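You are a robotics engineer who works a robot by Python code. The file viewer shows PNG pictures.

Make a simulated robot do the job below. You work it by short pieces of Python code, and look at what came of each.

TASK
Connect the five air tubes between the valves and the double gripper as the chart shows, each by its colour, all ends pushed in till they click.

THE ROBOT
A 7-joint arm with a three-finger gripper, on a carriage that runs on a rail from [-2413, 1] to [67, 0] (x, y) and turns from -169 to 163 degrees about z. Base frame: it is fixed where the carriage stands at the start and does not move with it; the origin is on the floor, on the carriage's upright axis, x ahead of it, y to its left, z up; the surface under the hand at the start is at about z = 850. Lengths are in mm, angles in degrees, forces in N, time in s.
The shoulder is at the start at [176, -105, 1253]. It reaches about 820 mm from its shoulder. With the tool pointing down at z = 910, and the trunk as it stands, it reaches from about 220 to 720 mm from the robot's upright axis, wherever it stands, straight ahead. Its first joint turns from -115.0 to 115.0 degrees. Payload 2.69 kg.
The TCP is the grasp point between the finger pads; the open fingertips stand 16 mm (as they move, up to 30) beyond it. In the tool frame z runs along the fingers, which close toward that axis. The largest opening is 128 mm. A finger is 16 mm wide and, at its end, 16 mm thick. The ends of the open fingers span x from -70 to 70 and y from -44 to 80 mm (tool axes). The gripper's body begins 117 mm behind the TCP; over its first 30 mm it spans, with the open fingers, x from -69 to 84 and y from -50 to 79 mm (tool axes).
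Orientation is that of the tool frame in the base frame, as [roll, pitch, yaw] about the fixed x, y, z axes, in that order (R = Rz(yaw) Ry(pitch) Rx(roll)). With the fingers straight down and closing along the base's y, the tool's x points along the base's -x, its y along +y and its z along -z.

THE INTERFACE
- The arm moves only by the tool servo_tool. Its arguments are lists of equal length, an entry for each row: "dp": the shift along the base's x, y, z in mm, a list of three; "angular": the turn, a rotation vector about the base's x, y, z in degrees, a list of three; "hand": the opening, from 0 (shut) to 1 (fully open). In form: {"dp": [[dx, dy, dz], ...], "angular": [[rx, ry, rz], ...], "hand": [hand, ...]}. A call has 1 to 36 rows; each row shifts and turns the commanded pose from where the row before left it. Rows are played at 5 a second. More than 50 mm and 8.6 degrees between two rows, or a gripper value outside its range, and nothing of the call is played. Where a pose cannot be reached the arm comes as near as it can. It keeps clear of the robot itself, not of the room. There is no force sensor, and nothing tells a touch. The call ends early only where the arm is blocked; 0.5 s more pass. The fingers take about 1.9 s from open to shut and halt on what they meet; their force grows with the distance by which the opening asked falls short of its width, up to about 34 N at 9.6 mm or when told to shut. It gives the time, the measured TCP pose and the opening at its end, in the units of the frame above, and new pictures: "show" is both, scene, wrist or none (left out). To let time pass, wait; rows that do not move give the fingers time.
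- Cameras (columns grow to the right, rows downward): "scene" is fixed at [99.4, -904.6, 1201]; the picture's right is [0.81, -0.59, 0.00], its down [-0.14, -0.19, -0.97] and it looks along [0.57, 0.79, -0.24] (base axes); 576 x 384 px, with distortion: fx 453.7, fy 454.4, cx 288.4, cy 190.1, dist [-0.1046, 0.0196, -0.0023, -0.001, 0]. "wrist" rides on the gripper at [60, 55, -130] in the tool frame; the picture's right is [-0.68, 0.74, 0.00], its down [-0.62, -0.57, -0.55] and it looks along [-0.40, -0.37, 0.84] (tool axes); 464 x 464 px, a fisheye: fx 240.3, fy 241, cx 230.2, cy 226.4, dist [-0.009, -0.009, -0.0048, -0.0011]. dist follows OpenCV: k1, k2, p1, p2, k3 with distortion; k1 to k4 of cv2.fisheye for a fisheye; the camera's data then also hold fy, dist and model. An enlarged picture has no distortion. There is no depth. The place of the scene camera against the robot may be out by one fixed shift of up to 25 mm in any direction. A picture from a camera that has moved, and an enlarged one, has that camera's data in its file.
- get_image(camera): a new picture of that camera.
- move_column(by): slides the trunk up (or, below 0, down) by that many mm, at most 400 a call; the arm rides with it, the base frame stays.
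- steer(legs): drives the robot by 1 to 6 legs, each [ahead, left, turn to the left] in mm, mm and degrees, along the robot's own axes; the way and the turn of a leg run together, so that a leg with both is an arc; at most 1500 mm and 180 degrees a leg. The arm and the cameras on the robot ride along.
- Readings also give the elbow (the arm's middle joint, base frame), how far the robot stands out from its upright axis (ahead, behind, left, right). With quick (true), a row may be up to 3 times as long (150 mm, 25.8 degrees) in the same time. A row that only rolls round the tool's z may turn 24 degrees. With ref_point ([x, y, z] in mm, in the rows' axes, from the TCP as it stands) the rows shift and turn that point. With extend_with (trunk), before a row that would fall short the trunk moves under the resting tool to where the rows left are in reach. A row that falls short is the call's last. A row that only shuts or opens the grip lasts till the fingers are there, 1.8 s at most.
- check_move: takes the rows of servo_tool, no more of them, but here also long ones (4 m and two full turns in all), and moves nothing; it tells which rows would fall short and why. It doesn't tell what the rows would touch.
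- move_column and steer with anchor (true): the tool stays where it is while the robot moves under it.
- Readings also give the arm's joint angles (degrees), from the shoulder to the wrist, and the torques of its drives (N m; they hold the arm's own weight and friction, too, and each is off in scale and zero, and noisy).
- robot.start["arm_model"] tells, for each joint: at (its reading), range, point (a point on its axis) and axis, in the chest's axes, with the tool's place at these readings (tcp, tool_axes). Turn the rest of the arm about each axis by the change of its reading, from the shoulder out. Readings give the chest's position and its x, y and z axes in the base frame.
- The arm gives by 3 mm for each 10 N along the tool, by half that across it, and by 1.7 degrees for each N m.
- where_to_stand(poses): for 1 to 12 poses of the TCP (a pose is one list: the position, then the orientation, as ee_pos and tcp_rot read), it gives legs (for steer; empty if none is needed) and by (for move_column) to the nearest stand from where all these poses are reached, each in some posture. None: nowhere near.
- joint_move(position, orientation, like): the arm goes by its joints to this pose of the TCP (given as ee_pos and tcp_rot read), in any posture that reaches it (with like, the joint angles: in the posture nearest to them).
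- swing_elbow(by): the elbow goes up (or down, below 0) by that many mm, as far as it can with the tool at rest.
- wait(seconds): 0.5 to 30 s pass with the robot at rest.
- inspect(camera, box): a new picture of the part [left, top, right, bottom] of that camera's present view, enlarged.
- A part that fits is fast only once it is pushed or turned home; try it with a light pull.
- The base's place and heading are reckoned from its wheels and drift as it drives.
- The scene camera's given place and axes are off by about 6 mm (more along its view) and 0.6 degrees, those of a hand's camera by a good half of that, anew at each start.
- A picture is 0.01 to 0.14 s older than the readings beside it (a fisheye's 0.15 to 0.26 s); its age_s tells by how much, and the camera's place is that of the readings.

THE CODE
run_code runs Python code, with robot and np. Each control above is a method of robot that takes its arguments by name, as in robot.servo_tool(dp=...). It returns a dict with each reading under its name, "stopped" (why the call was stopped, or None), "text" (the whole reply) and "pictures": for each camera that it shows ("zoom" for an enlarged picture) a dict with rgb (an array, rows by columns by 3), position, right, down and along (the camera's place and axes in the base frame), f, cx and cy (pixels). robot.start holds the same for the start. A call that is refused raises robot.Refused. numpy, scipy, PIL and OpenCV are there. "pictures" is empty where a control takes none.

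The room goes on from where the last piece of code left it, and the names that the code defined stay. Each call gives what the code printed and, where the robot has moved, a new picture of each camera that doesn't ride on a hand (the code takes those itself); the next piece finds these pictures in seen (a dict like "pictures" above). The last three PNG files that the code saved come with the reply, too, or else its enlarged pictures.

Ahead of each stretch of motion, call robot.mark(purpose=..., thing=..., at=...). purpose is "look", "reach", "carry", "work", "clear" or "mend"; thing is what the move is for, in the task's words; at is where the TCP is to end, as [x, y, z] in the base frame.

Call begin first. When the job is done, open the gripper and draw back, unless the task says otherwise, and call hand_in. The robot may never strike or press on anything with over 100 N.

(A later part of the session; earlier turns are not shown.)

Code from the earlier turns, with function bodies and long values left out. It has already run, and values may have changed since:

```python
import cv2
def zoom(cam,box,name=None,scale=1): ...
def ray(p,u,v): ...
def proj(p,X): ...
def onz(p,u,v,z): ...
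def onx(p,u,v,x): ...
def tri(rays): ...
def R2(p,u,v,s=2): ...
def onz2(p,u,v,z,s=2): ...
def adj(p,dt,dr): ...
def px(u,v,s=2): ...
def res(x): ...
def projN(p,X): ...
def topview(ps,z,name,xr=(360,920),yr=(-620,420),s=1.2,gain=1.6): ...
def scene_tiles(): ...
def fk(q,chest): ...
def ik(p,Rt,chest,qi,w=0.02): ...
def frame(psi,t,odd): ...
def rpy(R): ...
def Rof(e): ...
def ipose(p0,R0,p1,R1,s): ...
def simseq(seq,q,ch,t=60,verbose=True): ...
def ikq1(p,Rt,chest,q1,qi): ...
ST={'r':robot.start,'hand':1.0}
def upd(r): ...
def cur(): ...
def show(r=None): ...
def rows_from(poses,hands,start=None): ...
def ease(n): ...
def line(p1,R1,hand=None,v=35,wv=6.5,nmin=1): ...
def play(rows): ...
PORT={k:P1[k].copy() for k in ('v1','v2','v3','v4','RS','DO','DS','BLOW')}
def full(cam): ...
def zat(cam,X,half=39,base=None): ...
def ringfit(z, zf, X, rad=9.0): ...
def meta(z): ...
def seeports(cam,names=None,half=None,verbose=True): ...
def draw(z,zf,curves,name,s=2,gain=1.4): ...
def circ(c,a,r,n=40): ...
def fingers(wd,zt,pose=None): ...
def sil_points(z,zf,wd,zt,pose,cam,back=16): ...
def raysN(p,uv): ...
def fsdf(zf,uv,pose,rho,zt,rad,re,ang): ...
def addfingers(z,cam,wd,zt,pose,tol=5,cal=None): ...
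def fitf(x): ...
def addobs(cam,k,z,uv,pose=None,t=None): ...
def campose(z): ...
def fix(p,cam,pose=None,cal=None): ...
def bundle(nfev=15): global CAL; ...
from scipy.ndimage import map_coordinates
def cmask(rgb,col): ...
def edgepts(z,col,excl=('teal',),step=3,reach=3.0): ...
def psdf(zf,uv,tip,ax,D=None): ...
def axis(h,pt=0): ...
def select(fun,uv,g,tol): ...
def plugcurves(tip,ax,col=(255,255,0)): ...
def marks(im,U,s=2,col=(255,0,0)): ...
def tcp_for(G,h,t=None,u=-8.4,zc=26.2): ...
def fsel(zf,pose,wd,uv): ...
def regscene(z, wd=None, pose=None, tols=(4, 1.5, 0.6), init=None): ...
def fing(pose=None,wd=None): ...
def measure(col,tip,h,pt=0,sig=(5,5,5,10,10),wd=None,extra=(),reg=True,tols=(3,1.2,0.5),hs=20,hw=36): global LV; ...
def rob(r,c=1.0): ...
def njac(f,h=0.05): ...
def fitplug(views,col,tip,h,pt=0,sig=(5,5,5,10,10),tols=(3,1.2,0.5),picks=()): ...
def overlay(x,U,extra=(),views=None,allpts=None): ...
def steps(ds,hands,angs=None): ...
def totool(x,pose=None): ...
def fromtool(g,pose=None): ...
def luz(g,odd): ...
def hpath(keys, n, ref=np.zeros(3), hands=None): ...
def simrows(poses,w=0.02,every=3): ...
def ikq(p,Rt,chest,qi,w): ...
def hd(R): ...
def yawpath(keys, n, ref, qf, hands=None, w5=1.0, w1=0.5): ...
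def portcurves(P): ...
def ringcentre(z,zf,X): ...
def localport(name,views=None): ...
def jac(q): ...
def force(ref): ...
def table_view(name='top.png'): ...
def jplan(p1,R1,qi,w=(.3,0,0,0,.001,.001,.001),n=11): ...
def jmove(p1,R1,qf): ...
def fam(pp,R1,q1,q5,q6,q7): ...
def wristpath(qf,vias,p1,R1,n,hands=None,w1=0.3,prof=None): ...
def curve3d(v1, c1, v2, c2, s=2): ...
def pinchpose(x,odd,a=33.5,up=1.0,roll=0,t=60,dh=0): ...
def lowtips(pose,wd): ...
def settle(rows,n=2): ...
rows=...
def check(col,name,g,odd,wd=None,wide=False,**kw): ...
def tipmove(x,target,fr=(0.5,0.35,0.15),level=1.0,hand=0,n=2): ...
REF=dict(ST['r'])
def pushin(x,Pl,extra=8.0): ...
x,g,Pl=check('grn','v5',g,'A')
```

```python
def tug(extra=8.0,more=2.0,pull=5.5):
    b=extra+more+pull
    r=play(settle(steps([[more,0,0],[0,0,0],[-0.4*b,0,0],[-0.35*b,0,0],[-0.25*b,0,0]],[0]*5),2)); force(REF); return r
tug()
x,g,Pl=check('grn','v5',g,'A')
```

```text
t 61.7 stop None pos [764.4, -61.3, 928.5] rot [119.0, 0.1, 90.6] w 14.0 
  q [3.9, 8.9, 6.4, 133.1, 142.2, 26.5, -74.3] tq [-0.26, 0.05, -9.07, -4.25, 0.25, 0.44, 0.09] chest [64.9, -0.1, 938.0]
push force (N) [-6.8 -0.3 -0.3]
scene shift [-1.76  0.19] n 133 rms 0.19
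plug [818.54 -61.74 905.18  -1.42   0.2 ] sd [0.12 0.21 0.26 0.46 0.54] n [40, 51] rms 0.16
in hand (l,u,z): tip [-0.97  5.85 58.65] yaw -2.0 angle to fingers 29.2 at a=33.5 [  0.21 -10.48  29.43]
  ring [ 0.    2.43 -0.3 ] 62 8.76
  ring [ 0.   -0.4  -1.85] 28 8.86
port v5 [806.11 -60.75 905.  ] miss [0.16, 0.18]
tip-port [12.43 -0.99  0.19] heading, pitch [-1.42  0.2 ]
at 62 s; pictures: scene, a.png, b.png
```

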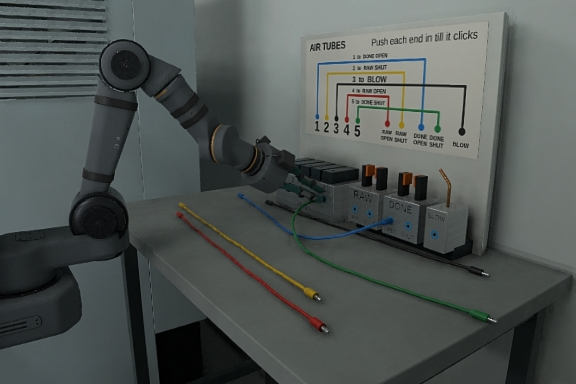

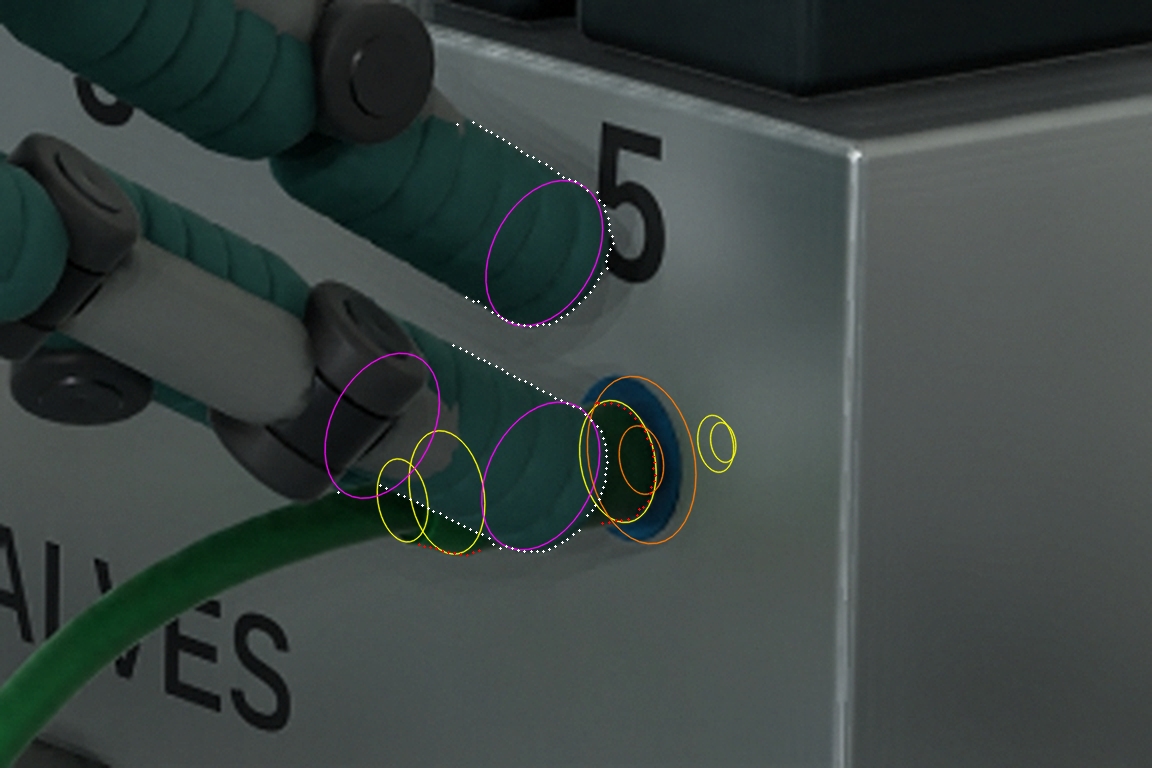

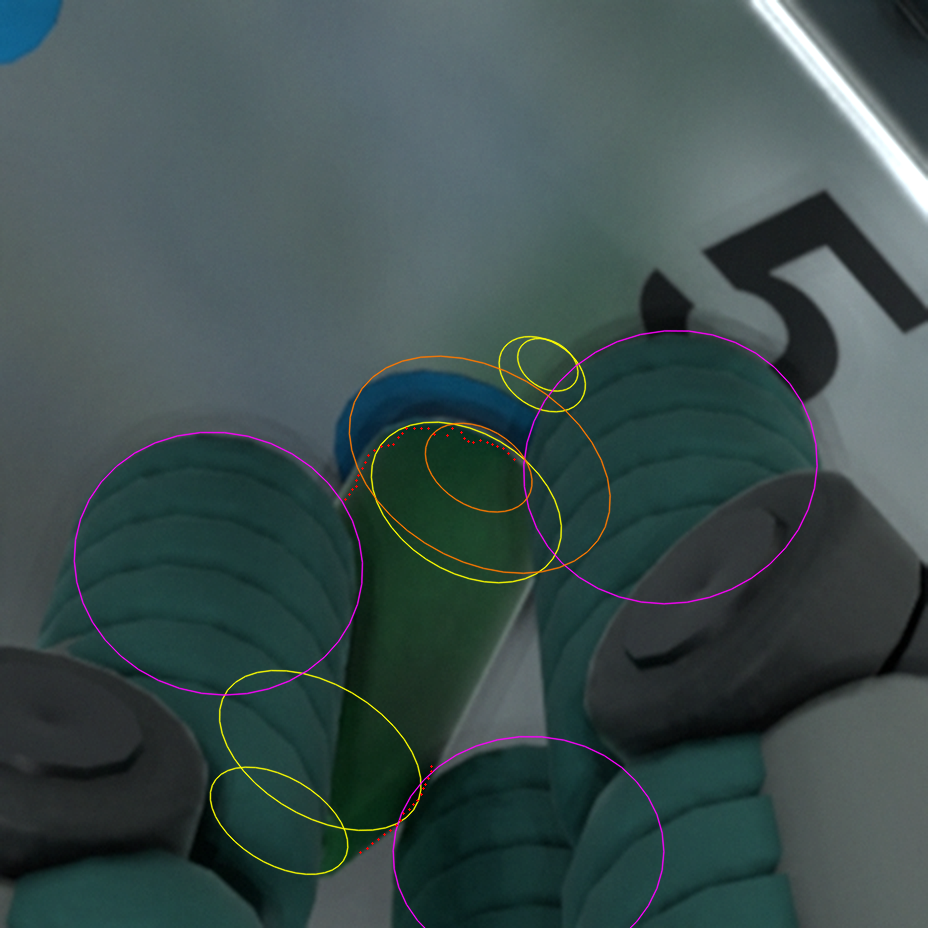

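```python
play(settle(steps([[-1.5,0,0],[-1.5,0,0]],[0]*2),2)); force(REF)
x,g,Pl=check('grn','v5',g,'A')
```

```text
t 64.8 stop None pos [760.0, -61.6, 927.7] rot [119.3, 0.1, 90.6] w 13.7 
  q [4.0, 8.7, 5.4, 133.9, 141.9, 25.9, -73.6] tq [0.0, -1.22, -9.49, -5.36, 0.17, 1.24, 0.11] chest [64.2, 0.3, 937.4]
push force (N) [-4.2  0.3  1. ]
scene shift [-0.47 -1.24] n 118 rms 0.24
plug [814.25 -61.95 903.73  -1.36  -0.67] sd [0.11 0.2  0.27 0.45 0.54] n [41, 54] rms 0.14
in hand (l,u,z): tip [-0.87  5.64 59.04] yaw -2.0 angle to fingers 28.6 at a=33.5 [  0.28 -10.4   29.65]
  ring [ 0.    0.4  -1.38] 68 8.76
  ring [ 0.   -0.41 -2.57] 37 8.84
port v5 [807.23 -61.27 903.31] miss [0.32, 0.33]
tip-port [ 7.01 -0.67  0.41] heading, pitch [-1.36 -0.67]
at 65 s; pictures: scene, a.png, b.png
```

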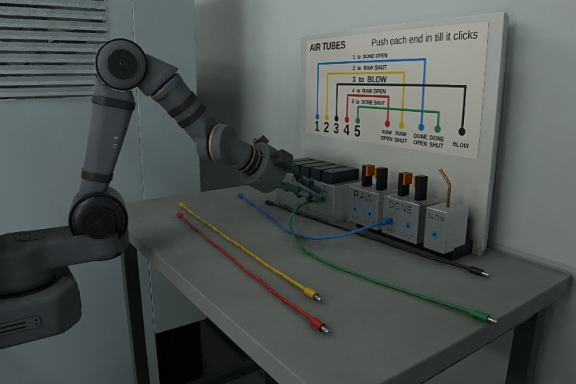

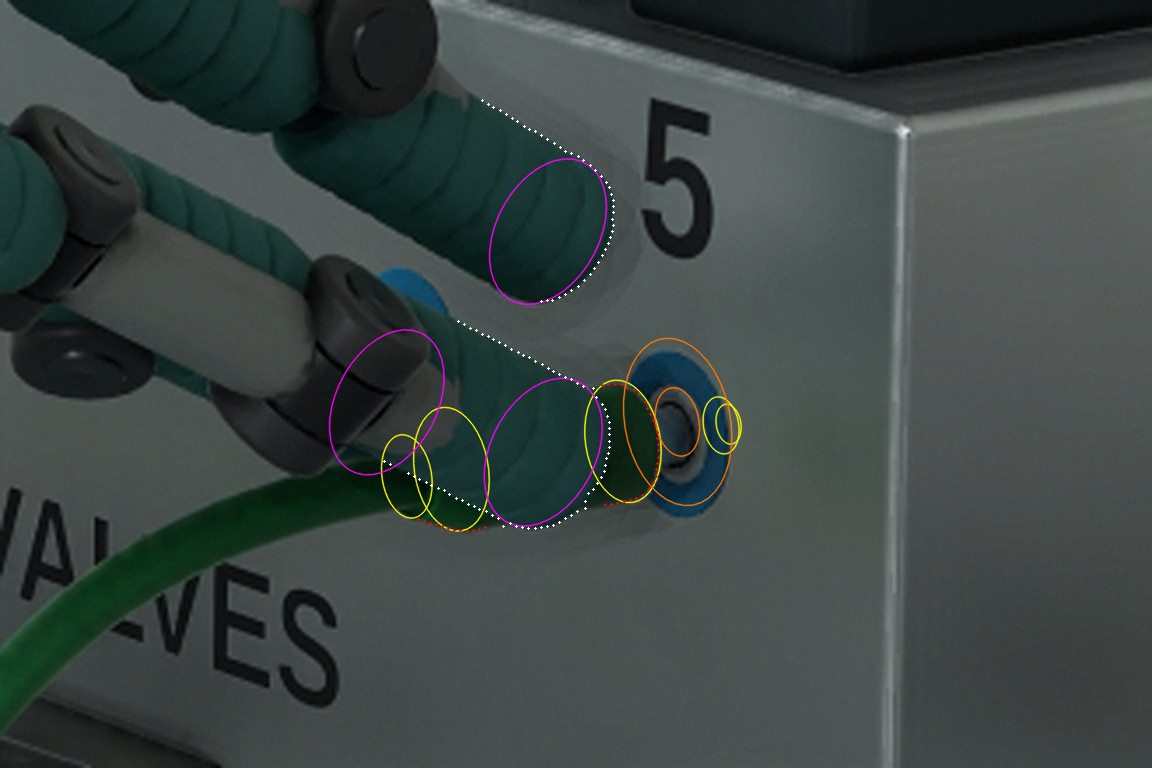

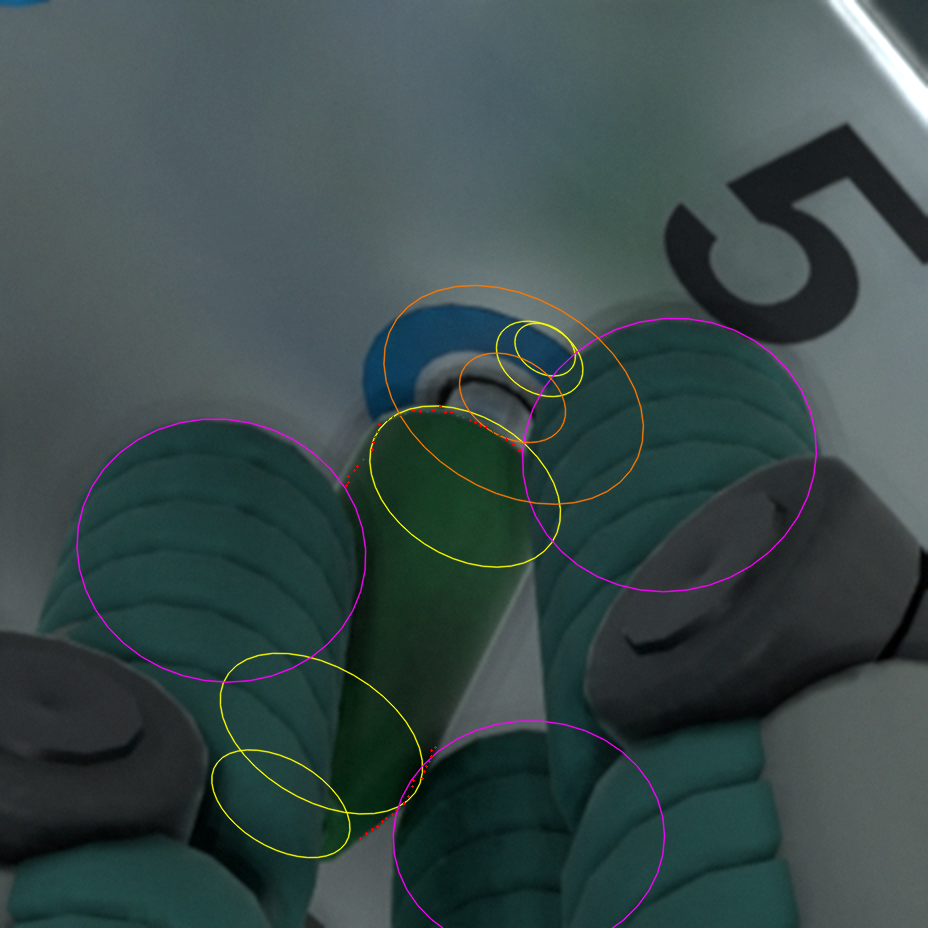

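```python
robot.mark(purpose='mend',thing='green tube: draw clear of valve 5 and press home again',at=[767,-61,928])
play(settle(steps([[-4,0,0],[-4,0,0],[-3.5,0,0]],[0]*3),2)); force(REF)
x,g,Pl=check('grn','v5',g,'A')
```

```text
t 65.9 stop None pos [747.2, -61.9, 928.3] rot [119.4, 0.1, 90.6] w 13.7 
  q [4.3, 8.9, 3.4, 136.4, 141.3, 26.4, -73.7] tq [-0.03, -1.23, -8.13, -6.49, 0.22, 1.45, 0.1] chest [64.1, 0.3, 937.4]
push force (N) [ 3.7 -0.3 -2.2]
scene shift [-0.79 -0.8 ] n 118 rms 0.24
plug [801.46 -61.86 903.73  -0.81  -1.46] sd [0.11 0.22 0.25 0.5  0.54] n [43, 78] rms 0.17
in hand (l,u,z): tip [-0.48  5.23 59.33] yaw -1.4 angle to fingers 27.9 at a=33.5 [  0.34 -10.46  29.74]
  ring [ 0.    0.86 -1.03] 81 8.75
  ring [ 0.   -0.79 -1.65] 57 8.82
port v5 [806.88 -61.54 904.09] miss [0.03, 0.04]
tip-port [-5.43 -0.32 -0.36] heading, pitch [-0.81 -1.46]
at 66 s; pictures: scene, a.png, b.png
```

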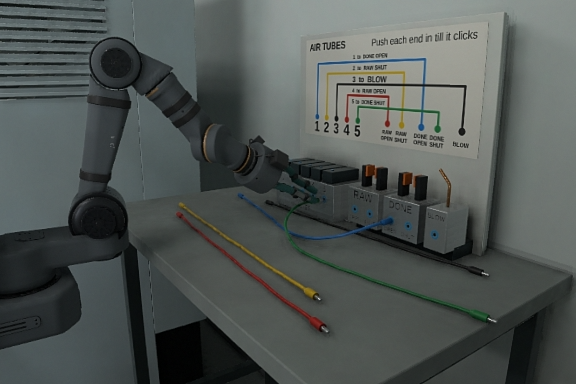

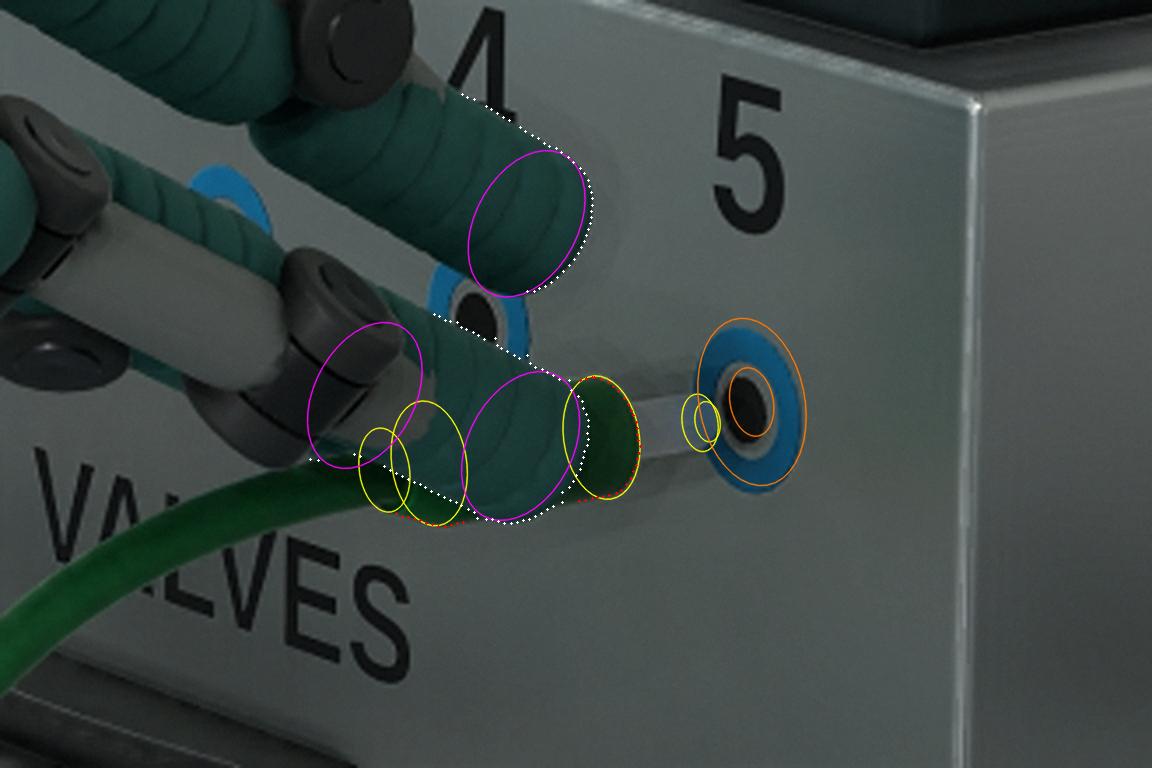

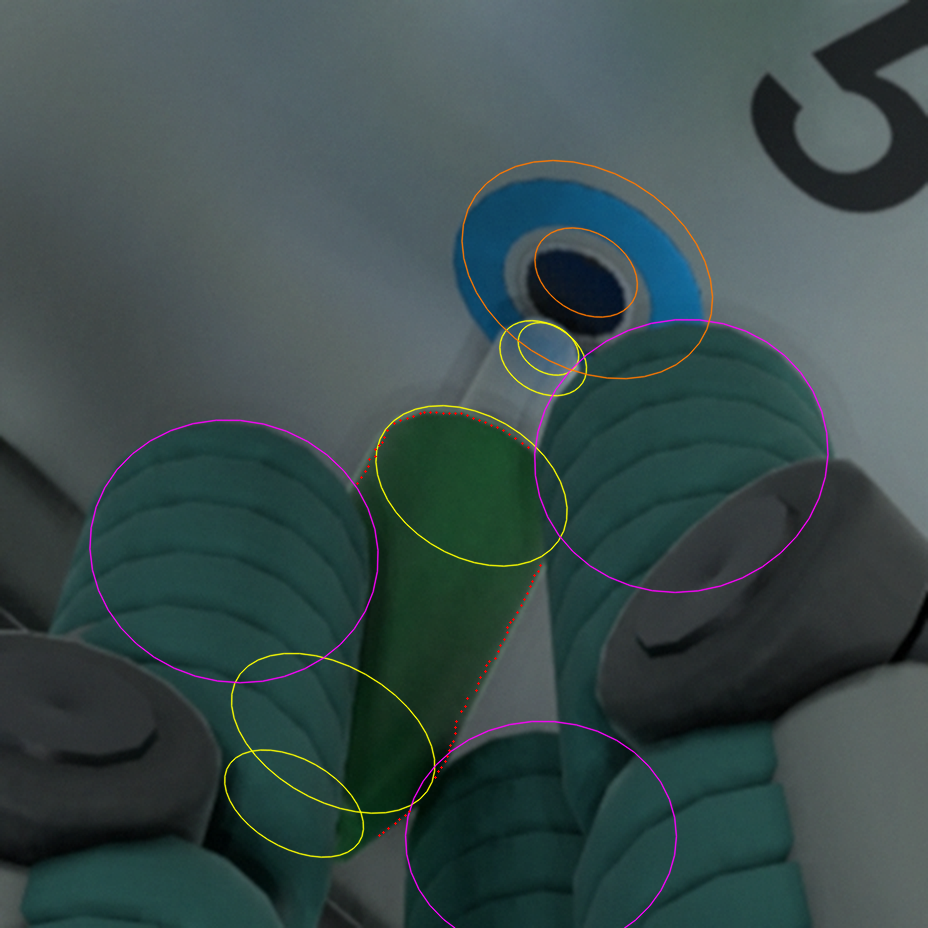

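```python
def pushin(x,Pl,extra=12.5,level=0.8,hold=2):
    e=Pl-x[:3]; first=max(1.0,e[0]-1.5); rest=e[0]+14+extra-first
    w=np.degrees(np.cross(axis(*x[3:]),[1,0,0]))*level
    ds=[[first,e[1],e[2]]]+[[rest*f,0,0] for f in (0.12,0.16,0.18,0.18,0.16,0.12,0.08)]
    rows=settle(steps(ds,[0]*len(ds),[w]+[[0,0,0]]*7),hold); rows['ref_point']=[float(v) for v in x[:3]-cur()[0]]
    return play(rows)
pushin(x,Pl,13); force(REF)
x,g,Pl=check('grn','v5',g,'A')
```

```text
t 70.0 stop None pos [767.3, -61.2, 928.6] rot [119.5, 0.5, 91.2] w 13.7 
  q [4.0, 8.7, 7.7, 131.2, 140.5, 25.2, -72.5] tq [-1.27, -1.11, -8.69, -12.87, 1.08, 4.12, 0.01] chest [59.9, -0.7, 938.1]
push force (N) [25.3 -1.5 -2.4]
scene shift [-1.05  0.02] n 135 rms 0.26
plug [821.86 -58.81 904.28   3.09  -0.47] sd [0.17 0.34 0.29 0.68 0.56] n [34, 46] rms 0.18
in hand (l,u,z): tip [ 1.46  5.73 59.48] yaw 1.9 angle to fingers 29.1 at a=33.5 [  0.35 -10.53  30.21]
  ring [ 0.    1.44 -0.37] 61 8.77
  ring [ 0.   -0.12 -1.  ] 25 8.85
port v5 [806.99 -60.85 904.74] miss [0.01, 0.01]
tip-port [14.87  2.04 -0.46] heading, pitch [ 3.09 -0.47]
at 70 s; pictures: scene, a.png, b.png
```

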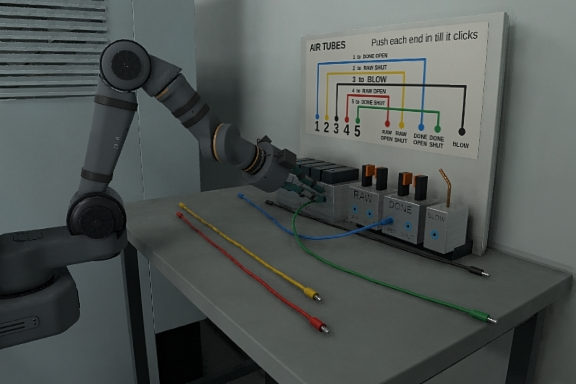

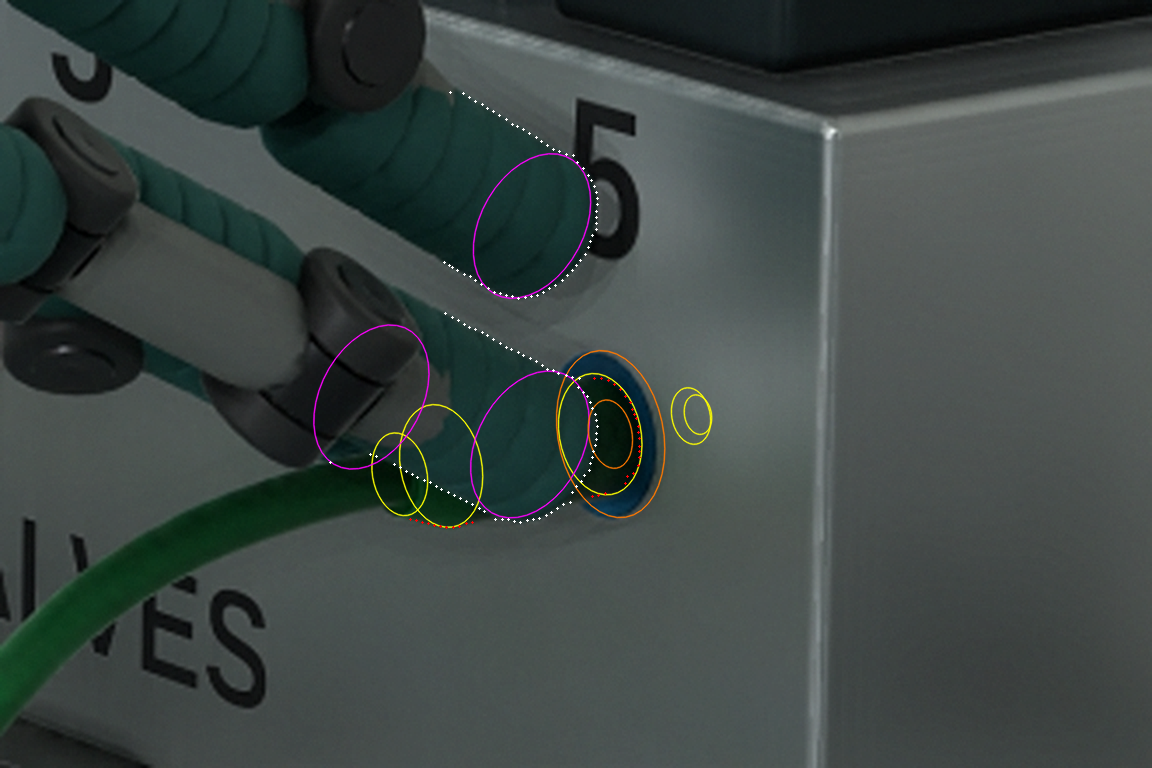

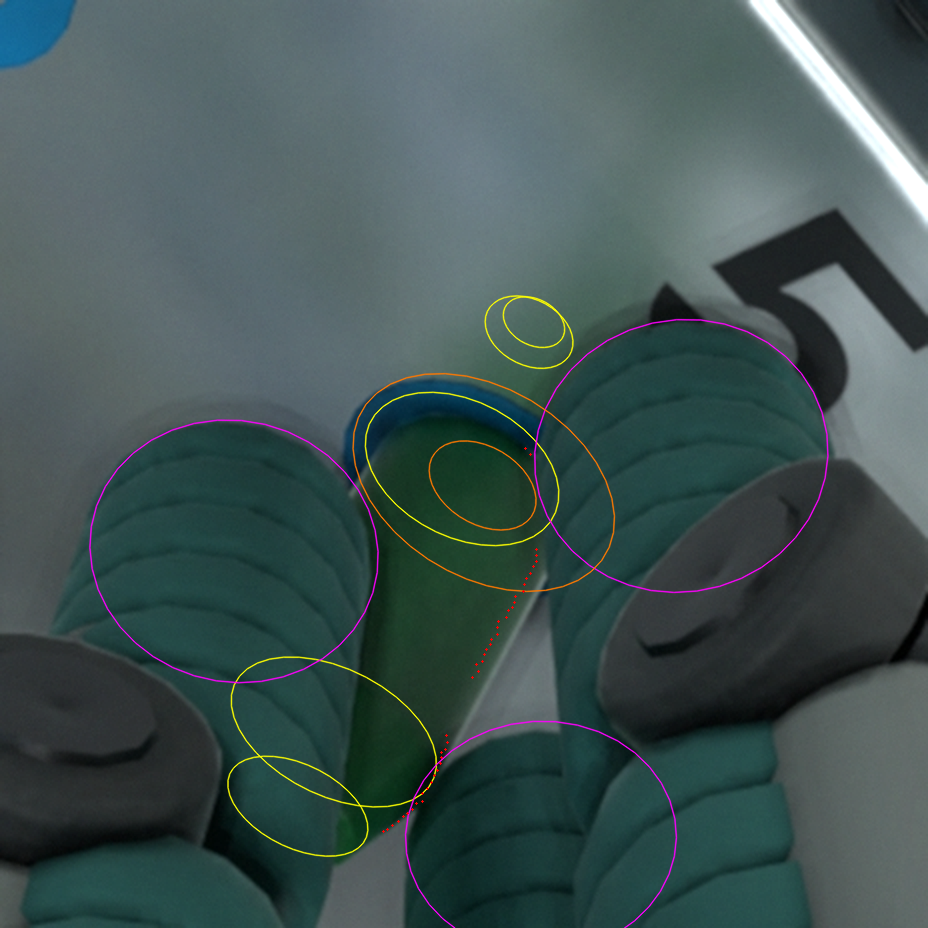

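```python
def tug(extra=13.0,pull=6.5):
    b=extra+pull
    r=play(settle(steps([[-0.3*b,0,0],[-0.3*b,0,0],[-0.25*b,0,0],[-0.15*b,0,0]],[0]*4),2)); force(REF); return r
robot.mark(purpose='work',thing='green tube, light pull at valve 5',at=[767,-61,928])
tug()
x,g,Pl=check('grn','v5',g,'A')
```

```text
t 71.3 stop None pos [764.1, -60.1, 927.6] rot [118.0, 0.3, 91.3] w 13.7 
  q [3.1, 10.8, 6.8, 134.3, 140.9, 30.0, -76.1] tq [0.92, -0.38, -9.17, -3.14, 0.12, 0.47, 0.1] chest [65.1, -0.5, 937.4]
push force (N) [-10.9  -0.5   1. ]
scene shift [-2.3   0.03] n 128 rms 0.25
plug [818.85 -58.61 903.65   1.55  -0.76] sd [0.15 0.31 0.33 0.61 0.63] n [33, 49] rms 0.22
in hand (l,u,z): tip [ 0.37  4.57 59.6 ] yaw 0.3 angle to fingers 27.2 at a=33.5 [  0.22 -10.77  29.82]
  ring [ 0.    3.39 -0.76] 61 8.78
  ring [ 0.    0.81 -2.13] 28 8.86
port v5 [806.26 -59.64 904.49] miss [0.16, 0.17]
tip-port [12.59  1.02 -0.84] heading, pitch [ 1.55 -0.76]
at 71 s; pictures: scene, a.png, b.png
```

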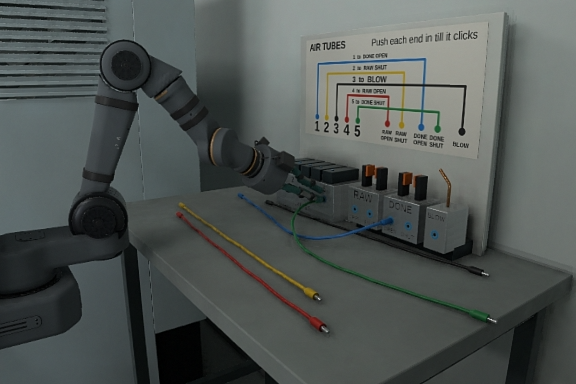

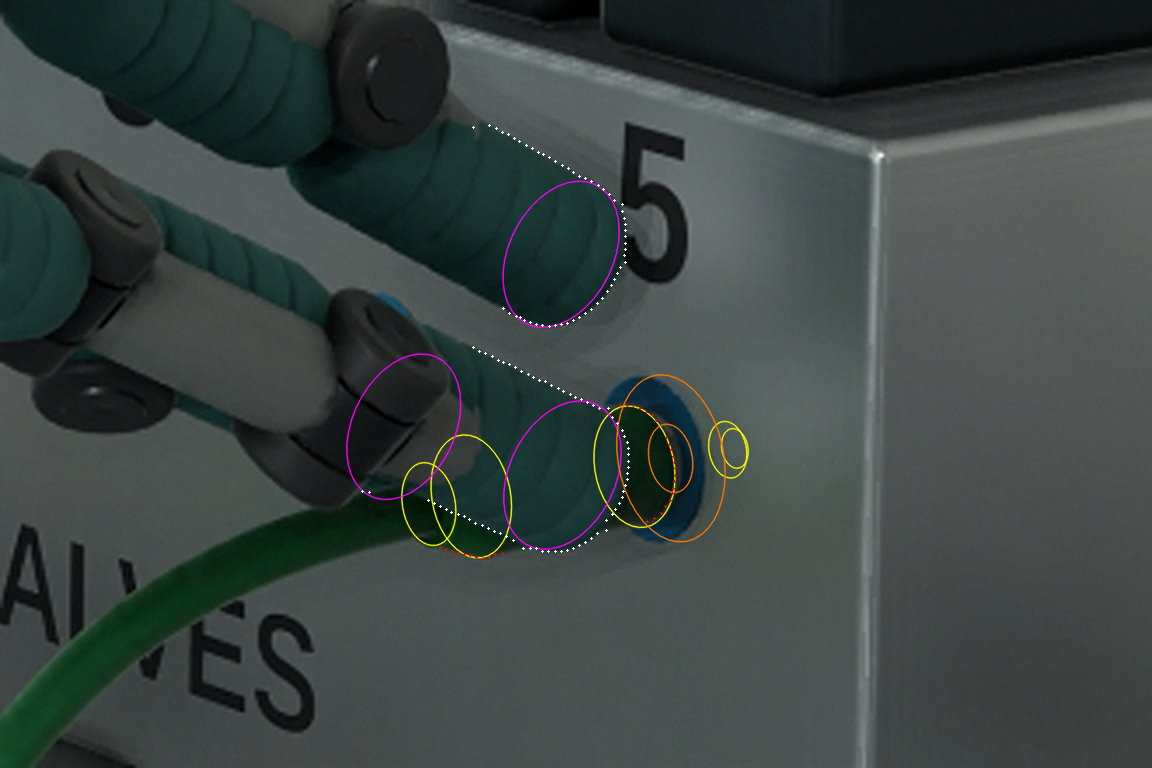

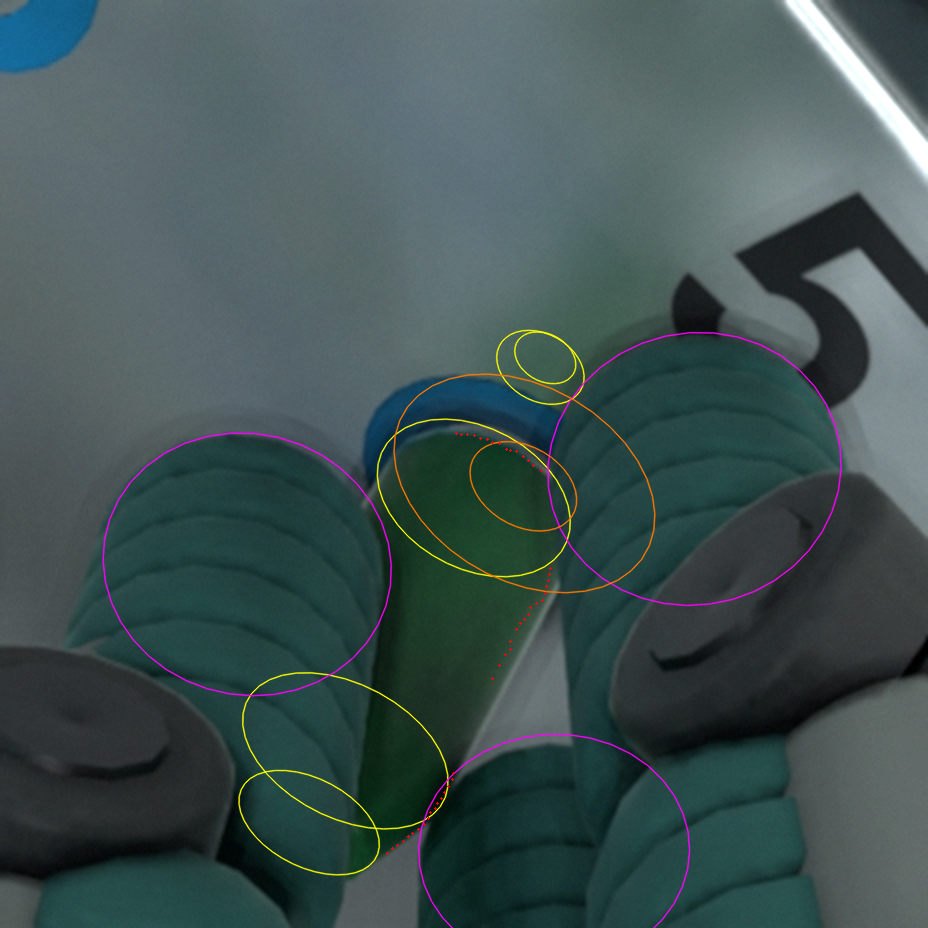

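```python
play(settle(steps([[3,0,0],[2.5,0,0]],[0]*2),2)); force(REF)
x,g,Pl=check('grn','v5',g,'A')
```

```text
t 74.3 stop None pos [764.1, -60.2, 927.7] rot [118.4, 0.3, 91.3] w 13.3 
  q [3.5, 10.2, 7.0, 133.5, 140.3, 28.7, -74.8] tq [1.18, 0.03, -9.17, -6.1, 0.61, 1.33, 0.05] chest [63.6, 0.1, 937.2]
push force (N) [-0.5 -2.1  0. ]
scene shift [-2.1  -0.03] n 133 rms 0.18
plug [818.57 -60.39 904.35  -1.     0.73] sd [0.12 0.2  0.27 0.44 0.53] n [38, 53] rms 0.15
in hand (l,u,z): tip [-1.3   5.35 59.01] yaw -2.3 angle to fingers 29.1 at a=33.5 [  0.04 -10.94  29.77]
  ring [ 0.    3.06 -0.74] 61 8.77
  ring [ 0.    0.91 -1.81] 33 8.85
port v5 [806.55 -59.66 904.45] miss [0.1, 0.11]
tip-port [12.02 -0.73 -0.1 ] heading, pitch [-1.    0.73]
at 74 s; pictures: scene, a.png, b.png
```

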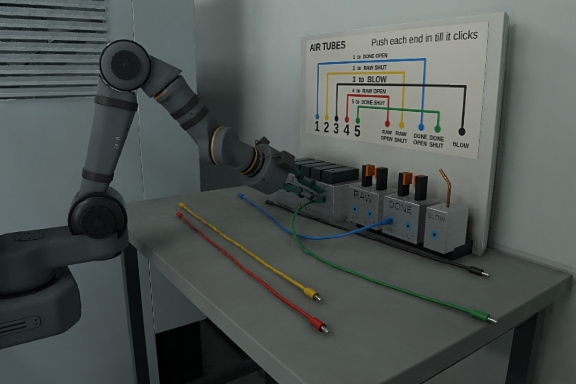

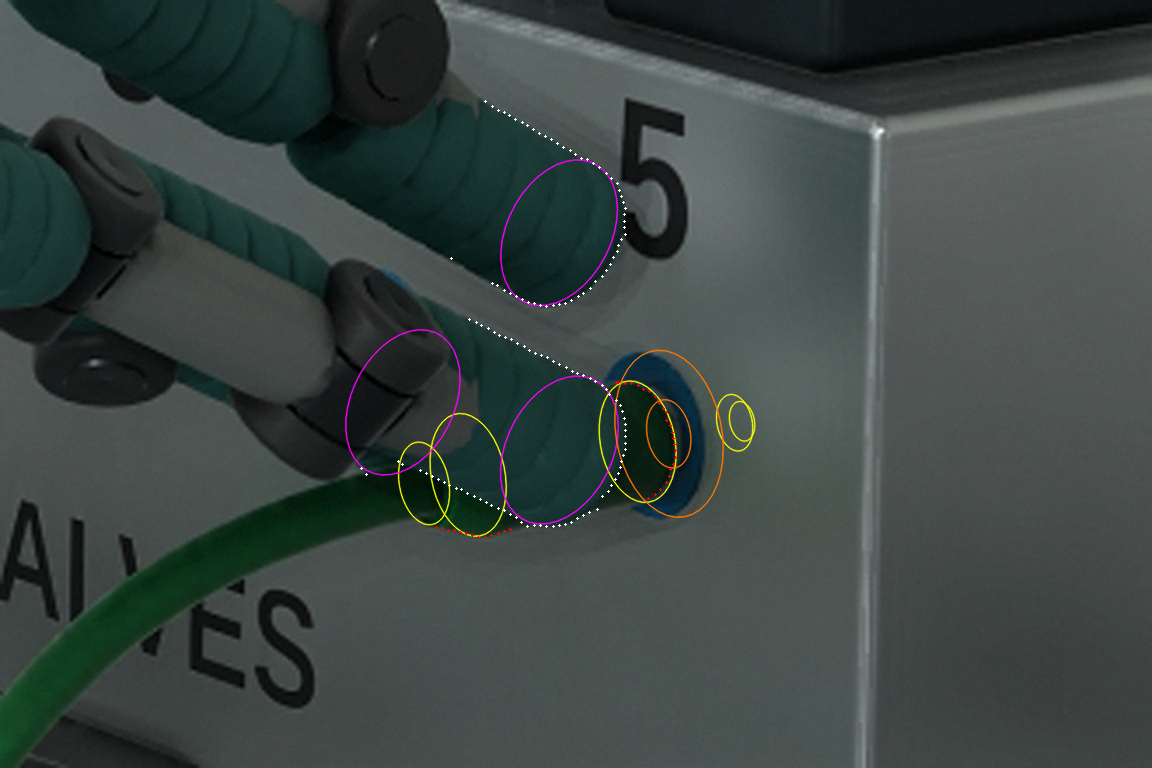

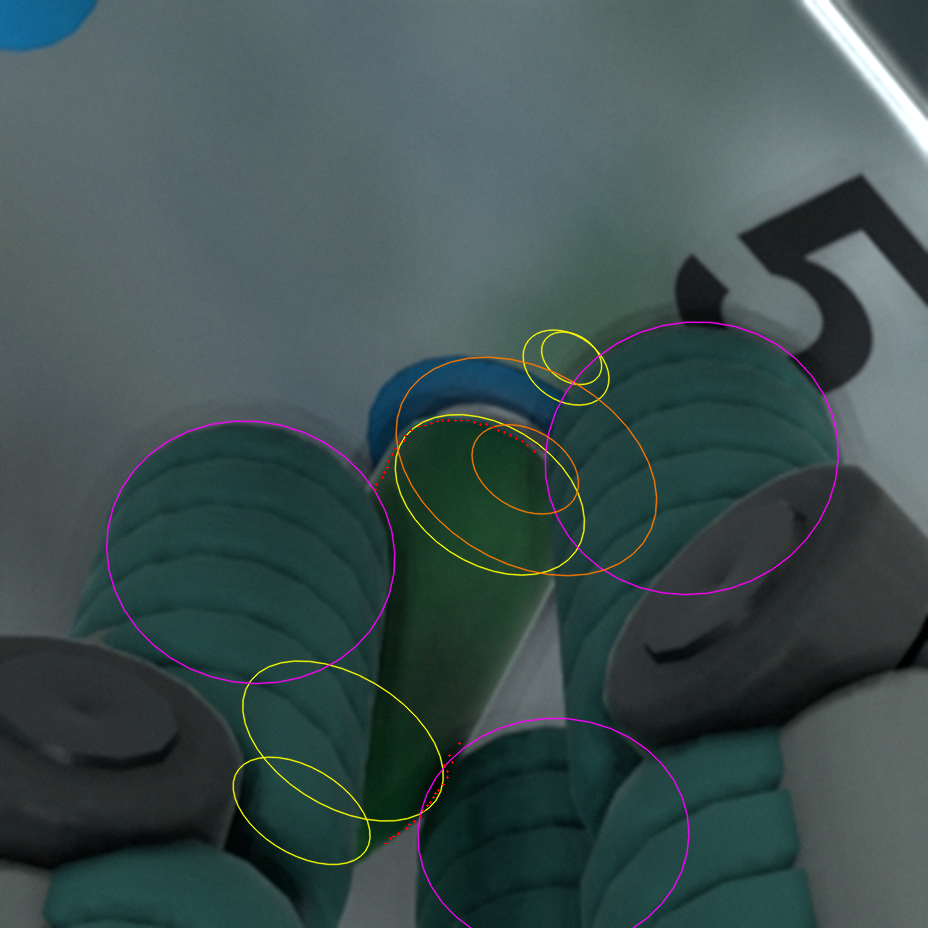

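```python
def gap(name,col,show_=None):
    # the sleeve's front rim along the port's axis, from the scene camera alone
    P=PORT[name]; z=zat('scene',P-[8,0,0],12); zf=fix(z,'scene'); c=ringcentre(z,zf,P); C=c[0] if c else P
    f=cv2.GaussianBlur(z['rgb'].astype(np.float32),(0,0),0.6); v=zf['position']-C; a0=np.arctan2(v[2],v[1])+np.pi
    an=a0+np.radians(np.linspace(-50,50,41)); an=np.radians(np.linspace(135,225,41)) if False else an
    e=np.c_[np.zeros(41),np.cos(an),np.sin(an)]
    # the rim's far-side arc is hidden; use the arc that lies on the ring side of the outline
    w=np.array([1.,0,0]); best=[]
    an=np.linspace(0,2*np.pi,120,endpoint=False); e=np.c_[np.zeros(120),np.cos(an),np.sin(an)]; e=e[(e@v)/np.linalg.norm(v[1:])>0.55]
    gs=np.arange(-1.5,6,0.05); prof=[]
    for g_ in gs:
        u,vv=projN(zf,C+e*6.4-[g_,0,0]); prof.append(np.stack([map_coordinates(f[...,k],[vv,u],order=1) for k in range(3)],-1).mean(0))
    prof=np.array(prof); gr=np.linalg.norm(np.diff(prof,axis=0),axis=1); gr=np.convolve(gr,np.ones(5)/5,'same')
    pk=[i for i in range(1,len(gr)-1) if gr[i]>=gr[i-1] and gr[i]>gr[i+1] and gr[i]>0.3*gr.max()]
    if show_: draw(z,zf,[(circ(C,[1,0,0],6.4),(255,255,0)),(circ(C,[1,0,0],8.8),(255,120,0))],show_,gain=2.2)
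    return [(round(float(gs[i]+0.025),2),round(float(gr[i]),2)) for i in pk]
print(gap('v5','grn','a.png'))
for i in range(4):
    r=upd(robot.servo_tool(**settle(steps([[1.5,0,0]],[0]),1))); print(r['ee_pos'],gap('v5','grn'),end=' '); force(REF)
print(gap('v5','grn','b.png')); print('blue',gap('DO','blu','c.png'))
```

```text
[(0.08, 0.68), (1.13, 1.8), (2.18, 1.75)]
[764.1, -60.2, 927.7] [(0.08, 0.66), (1.13, 1.8), (2.18, 1.78)] push force (N) [ 1.1 -1.8 -0.2]
[764.1, -60.2, 927.9] [(0.23, 0.66), (1.13, 1.82), (2.18, 1.82)] push force (N) [ 5.8 -2.2 -0.5]
[764.2, -60.3, 927.7] [(0.08, 0.68), (1.08, 1.77), (2.18, 1.52)] push force (N) [ 8.7 -2.  -2. ]
[765.2, -61.5, 928.9] [(-0.82, 0.55), (-0.17, 0.61), (0.98, 1.48), (1.73, 1.56)] push force (N) [10.8 -1.9 -0.9]
[(-0.77, 0.58), (-0.47, 0.59), (-0.12, 0.61), (0.93, 1.16), (1.63, 1.31)]
blue [(0.08, 1.73), (1.38, 0.98)]
at 80 s; pictures: scene, a.png, b.png, c.png
```

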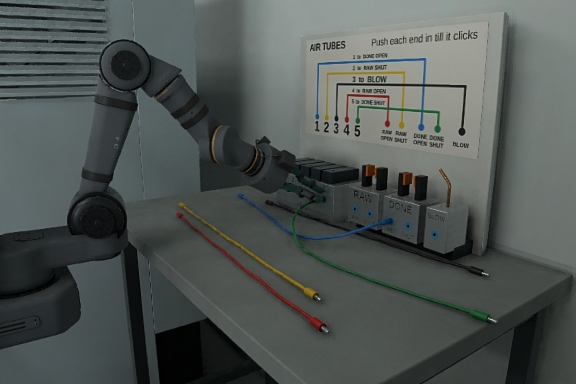

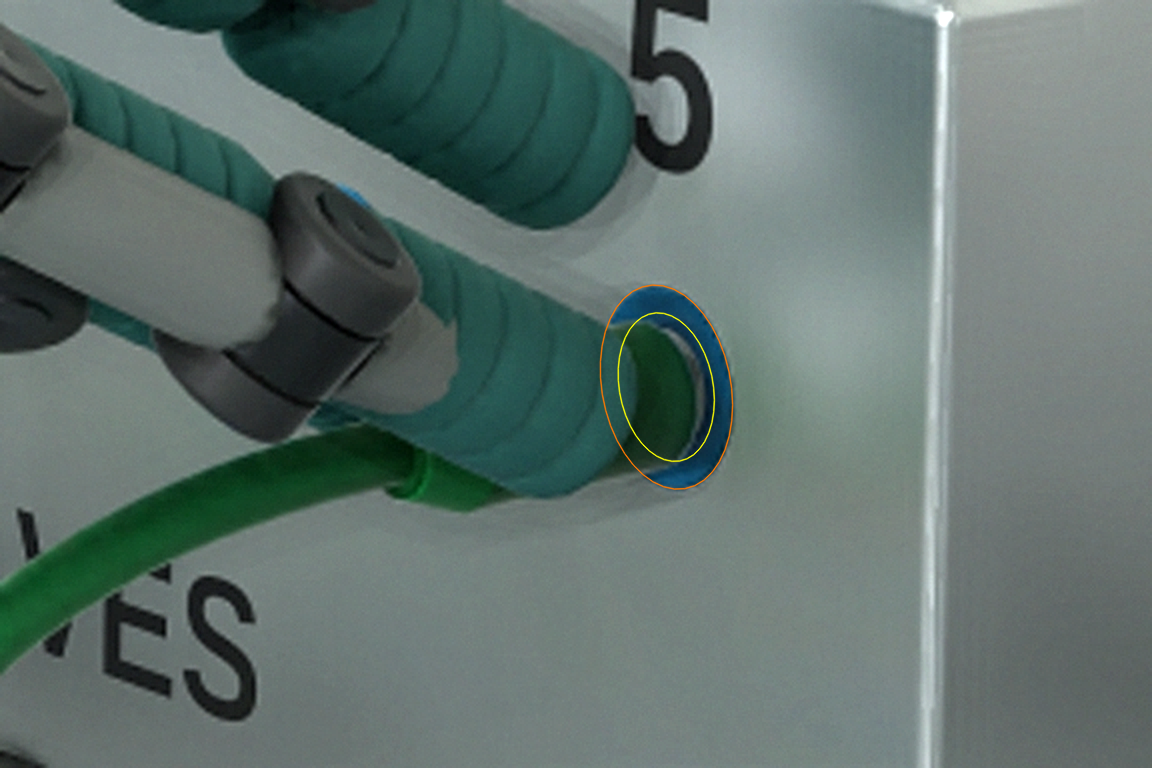

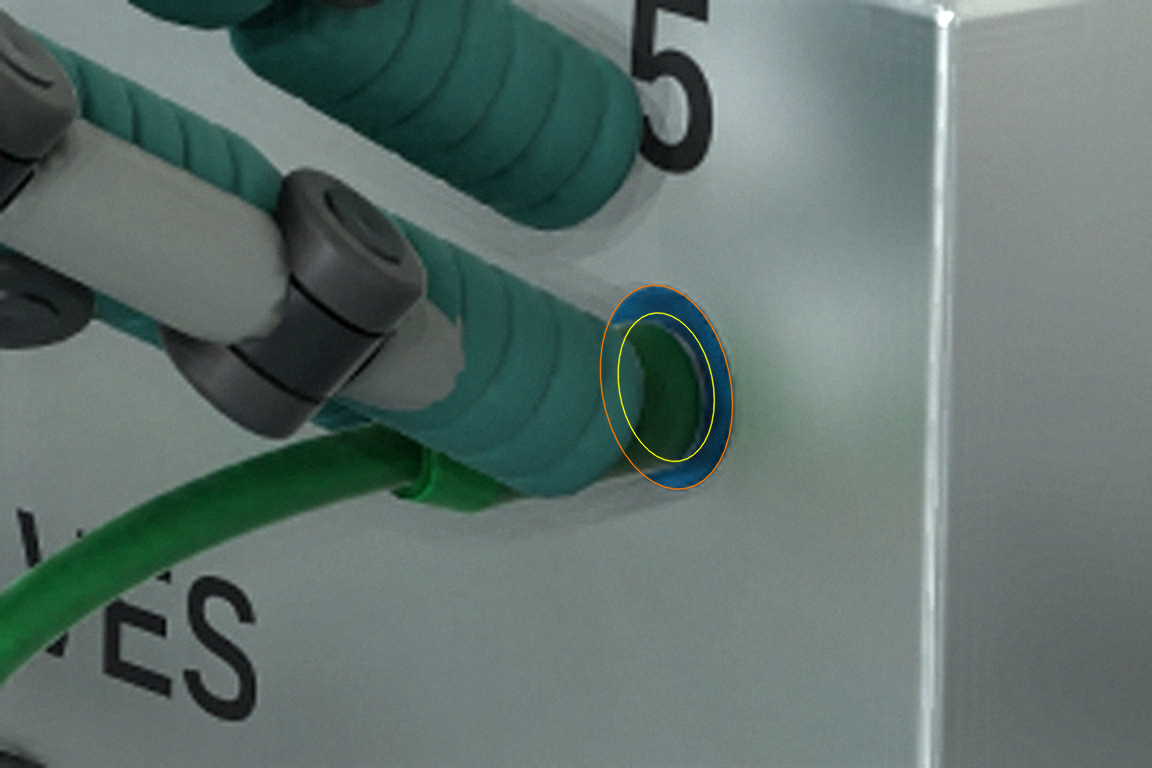

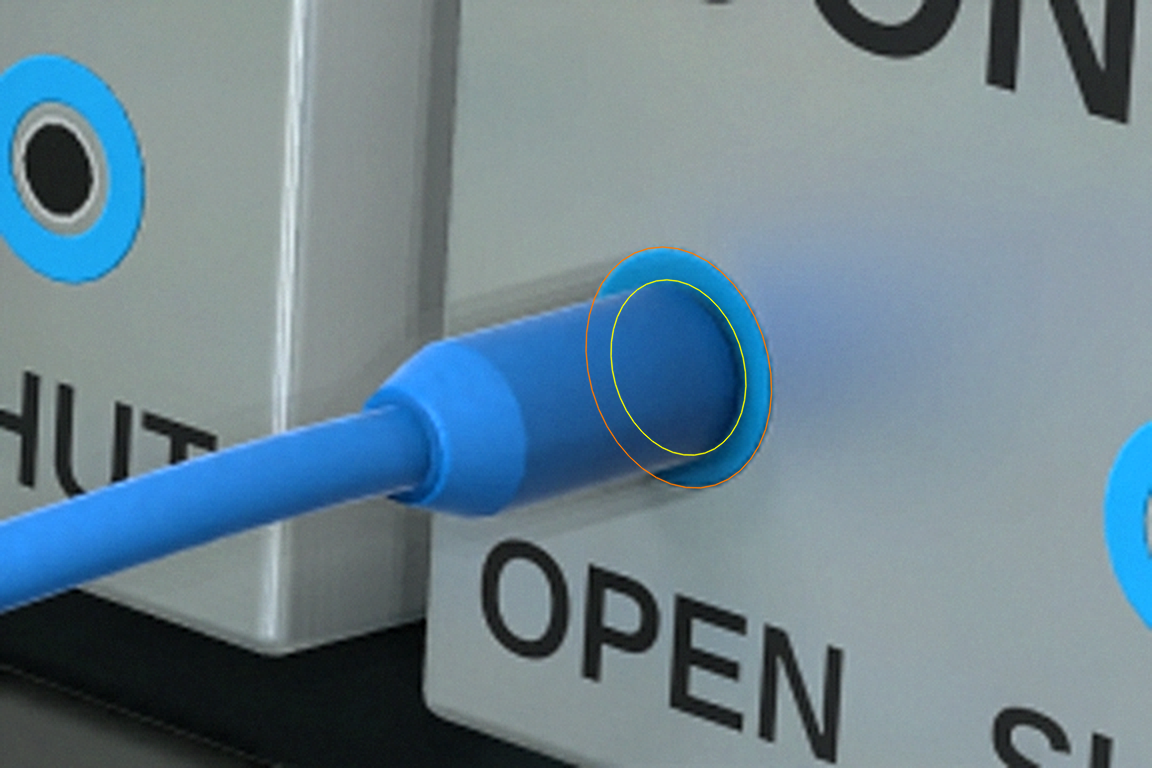

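```python
for d in (3.5,4,4.5):
    r=upd(robot.servo_tool(**settle(steps([[d,0,0]],[0]),1))); print(r['ee_pos'],r['gripper_width'],gap('v5','grn'),end=' '); force(REF)
print(gap('v5','grn','a.png'))
zw=zat('wrist',PORT['v5'],30); draw(zw,zw,[],'b.png',gain=1.8)
```

```text
[765.6, -60.9, 928.1] 13.0 [(-0.02, 1.06), (5.13, 0.57)] push force (N) [15.5 -2.2 -1. ]
[774.3, -59.8, 932.3] 2.6 [(-0.07, 1.22), (1.88, 0.37), (2.03, 0.38)] push force (N) [ 7.8 -1.7 -4.8]
[774.5, -59.8, 932.3] 2.6 [(-0.07, 1.2)] push force (N) [18.5 -2.7 -6.9]
[(-0.07, 1.2), (1.43, 0.42)]
at 84 s; pictures: scene, a.png, b.png
```

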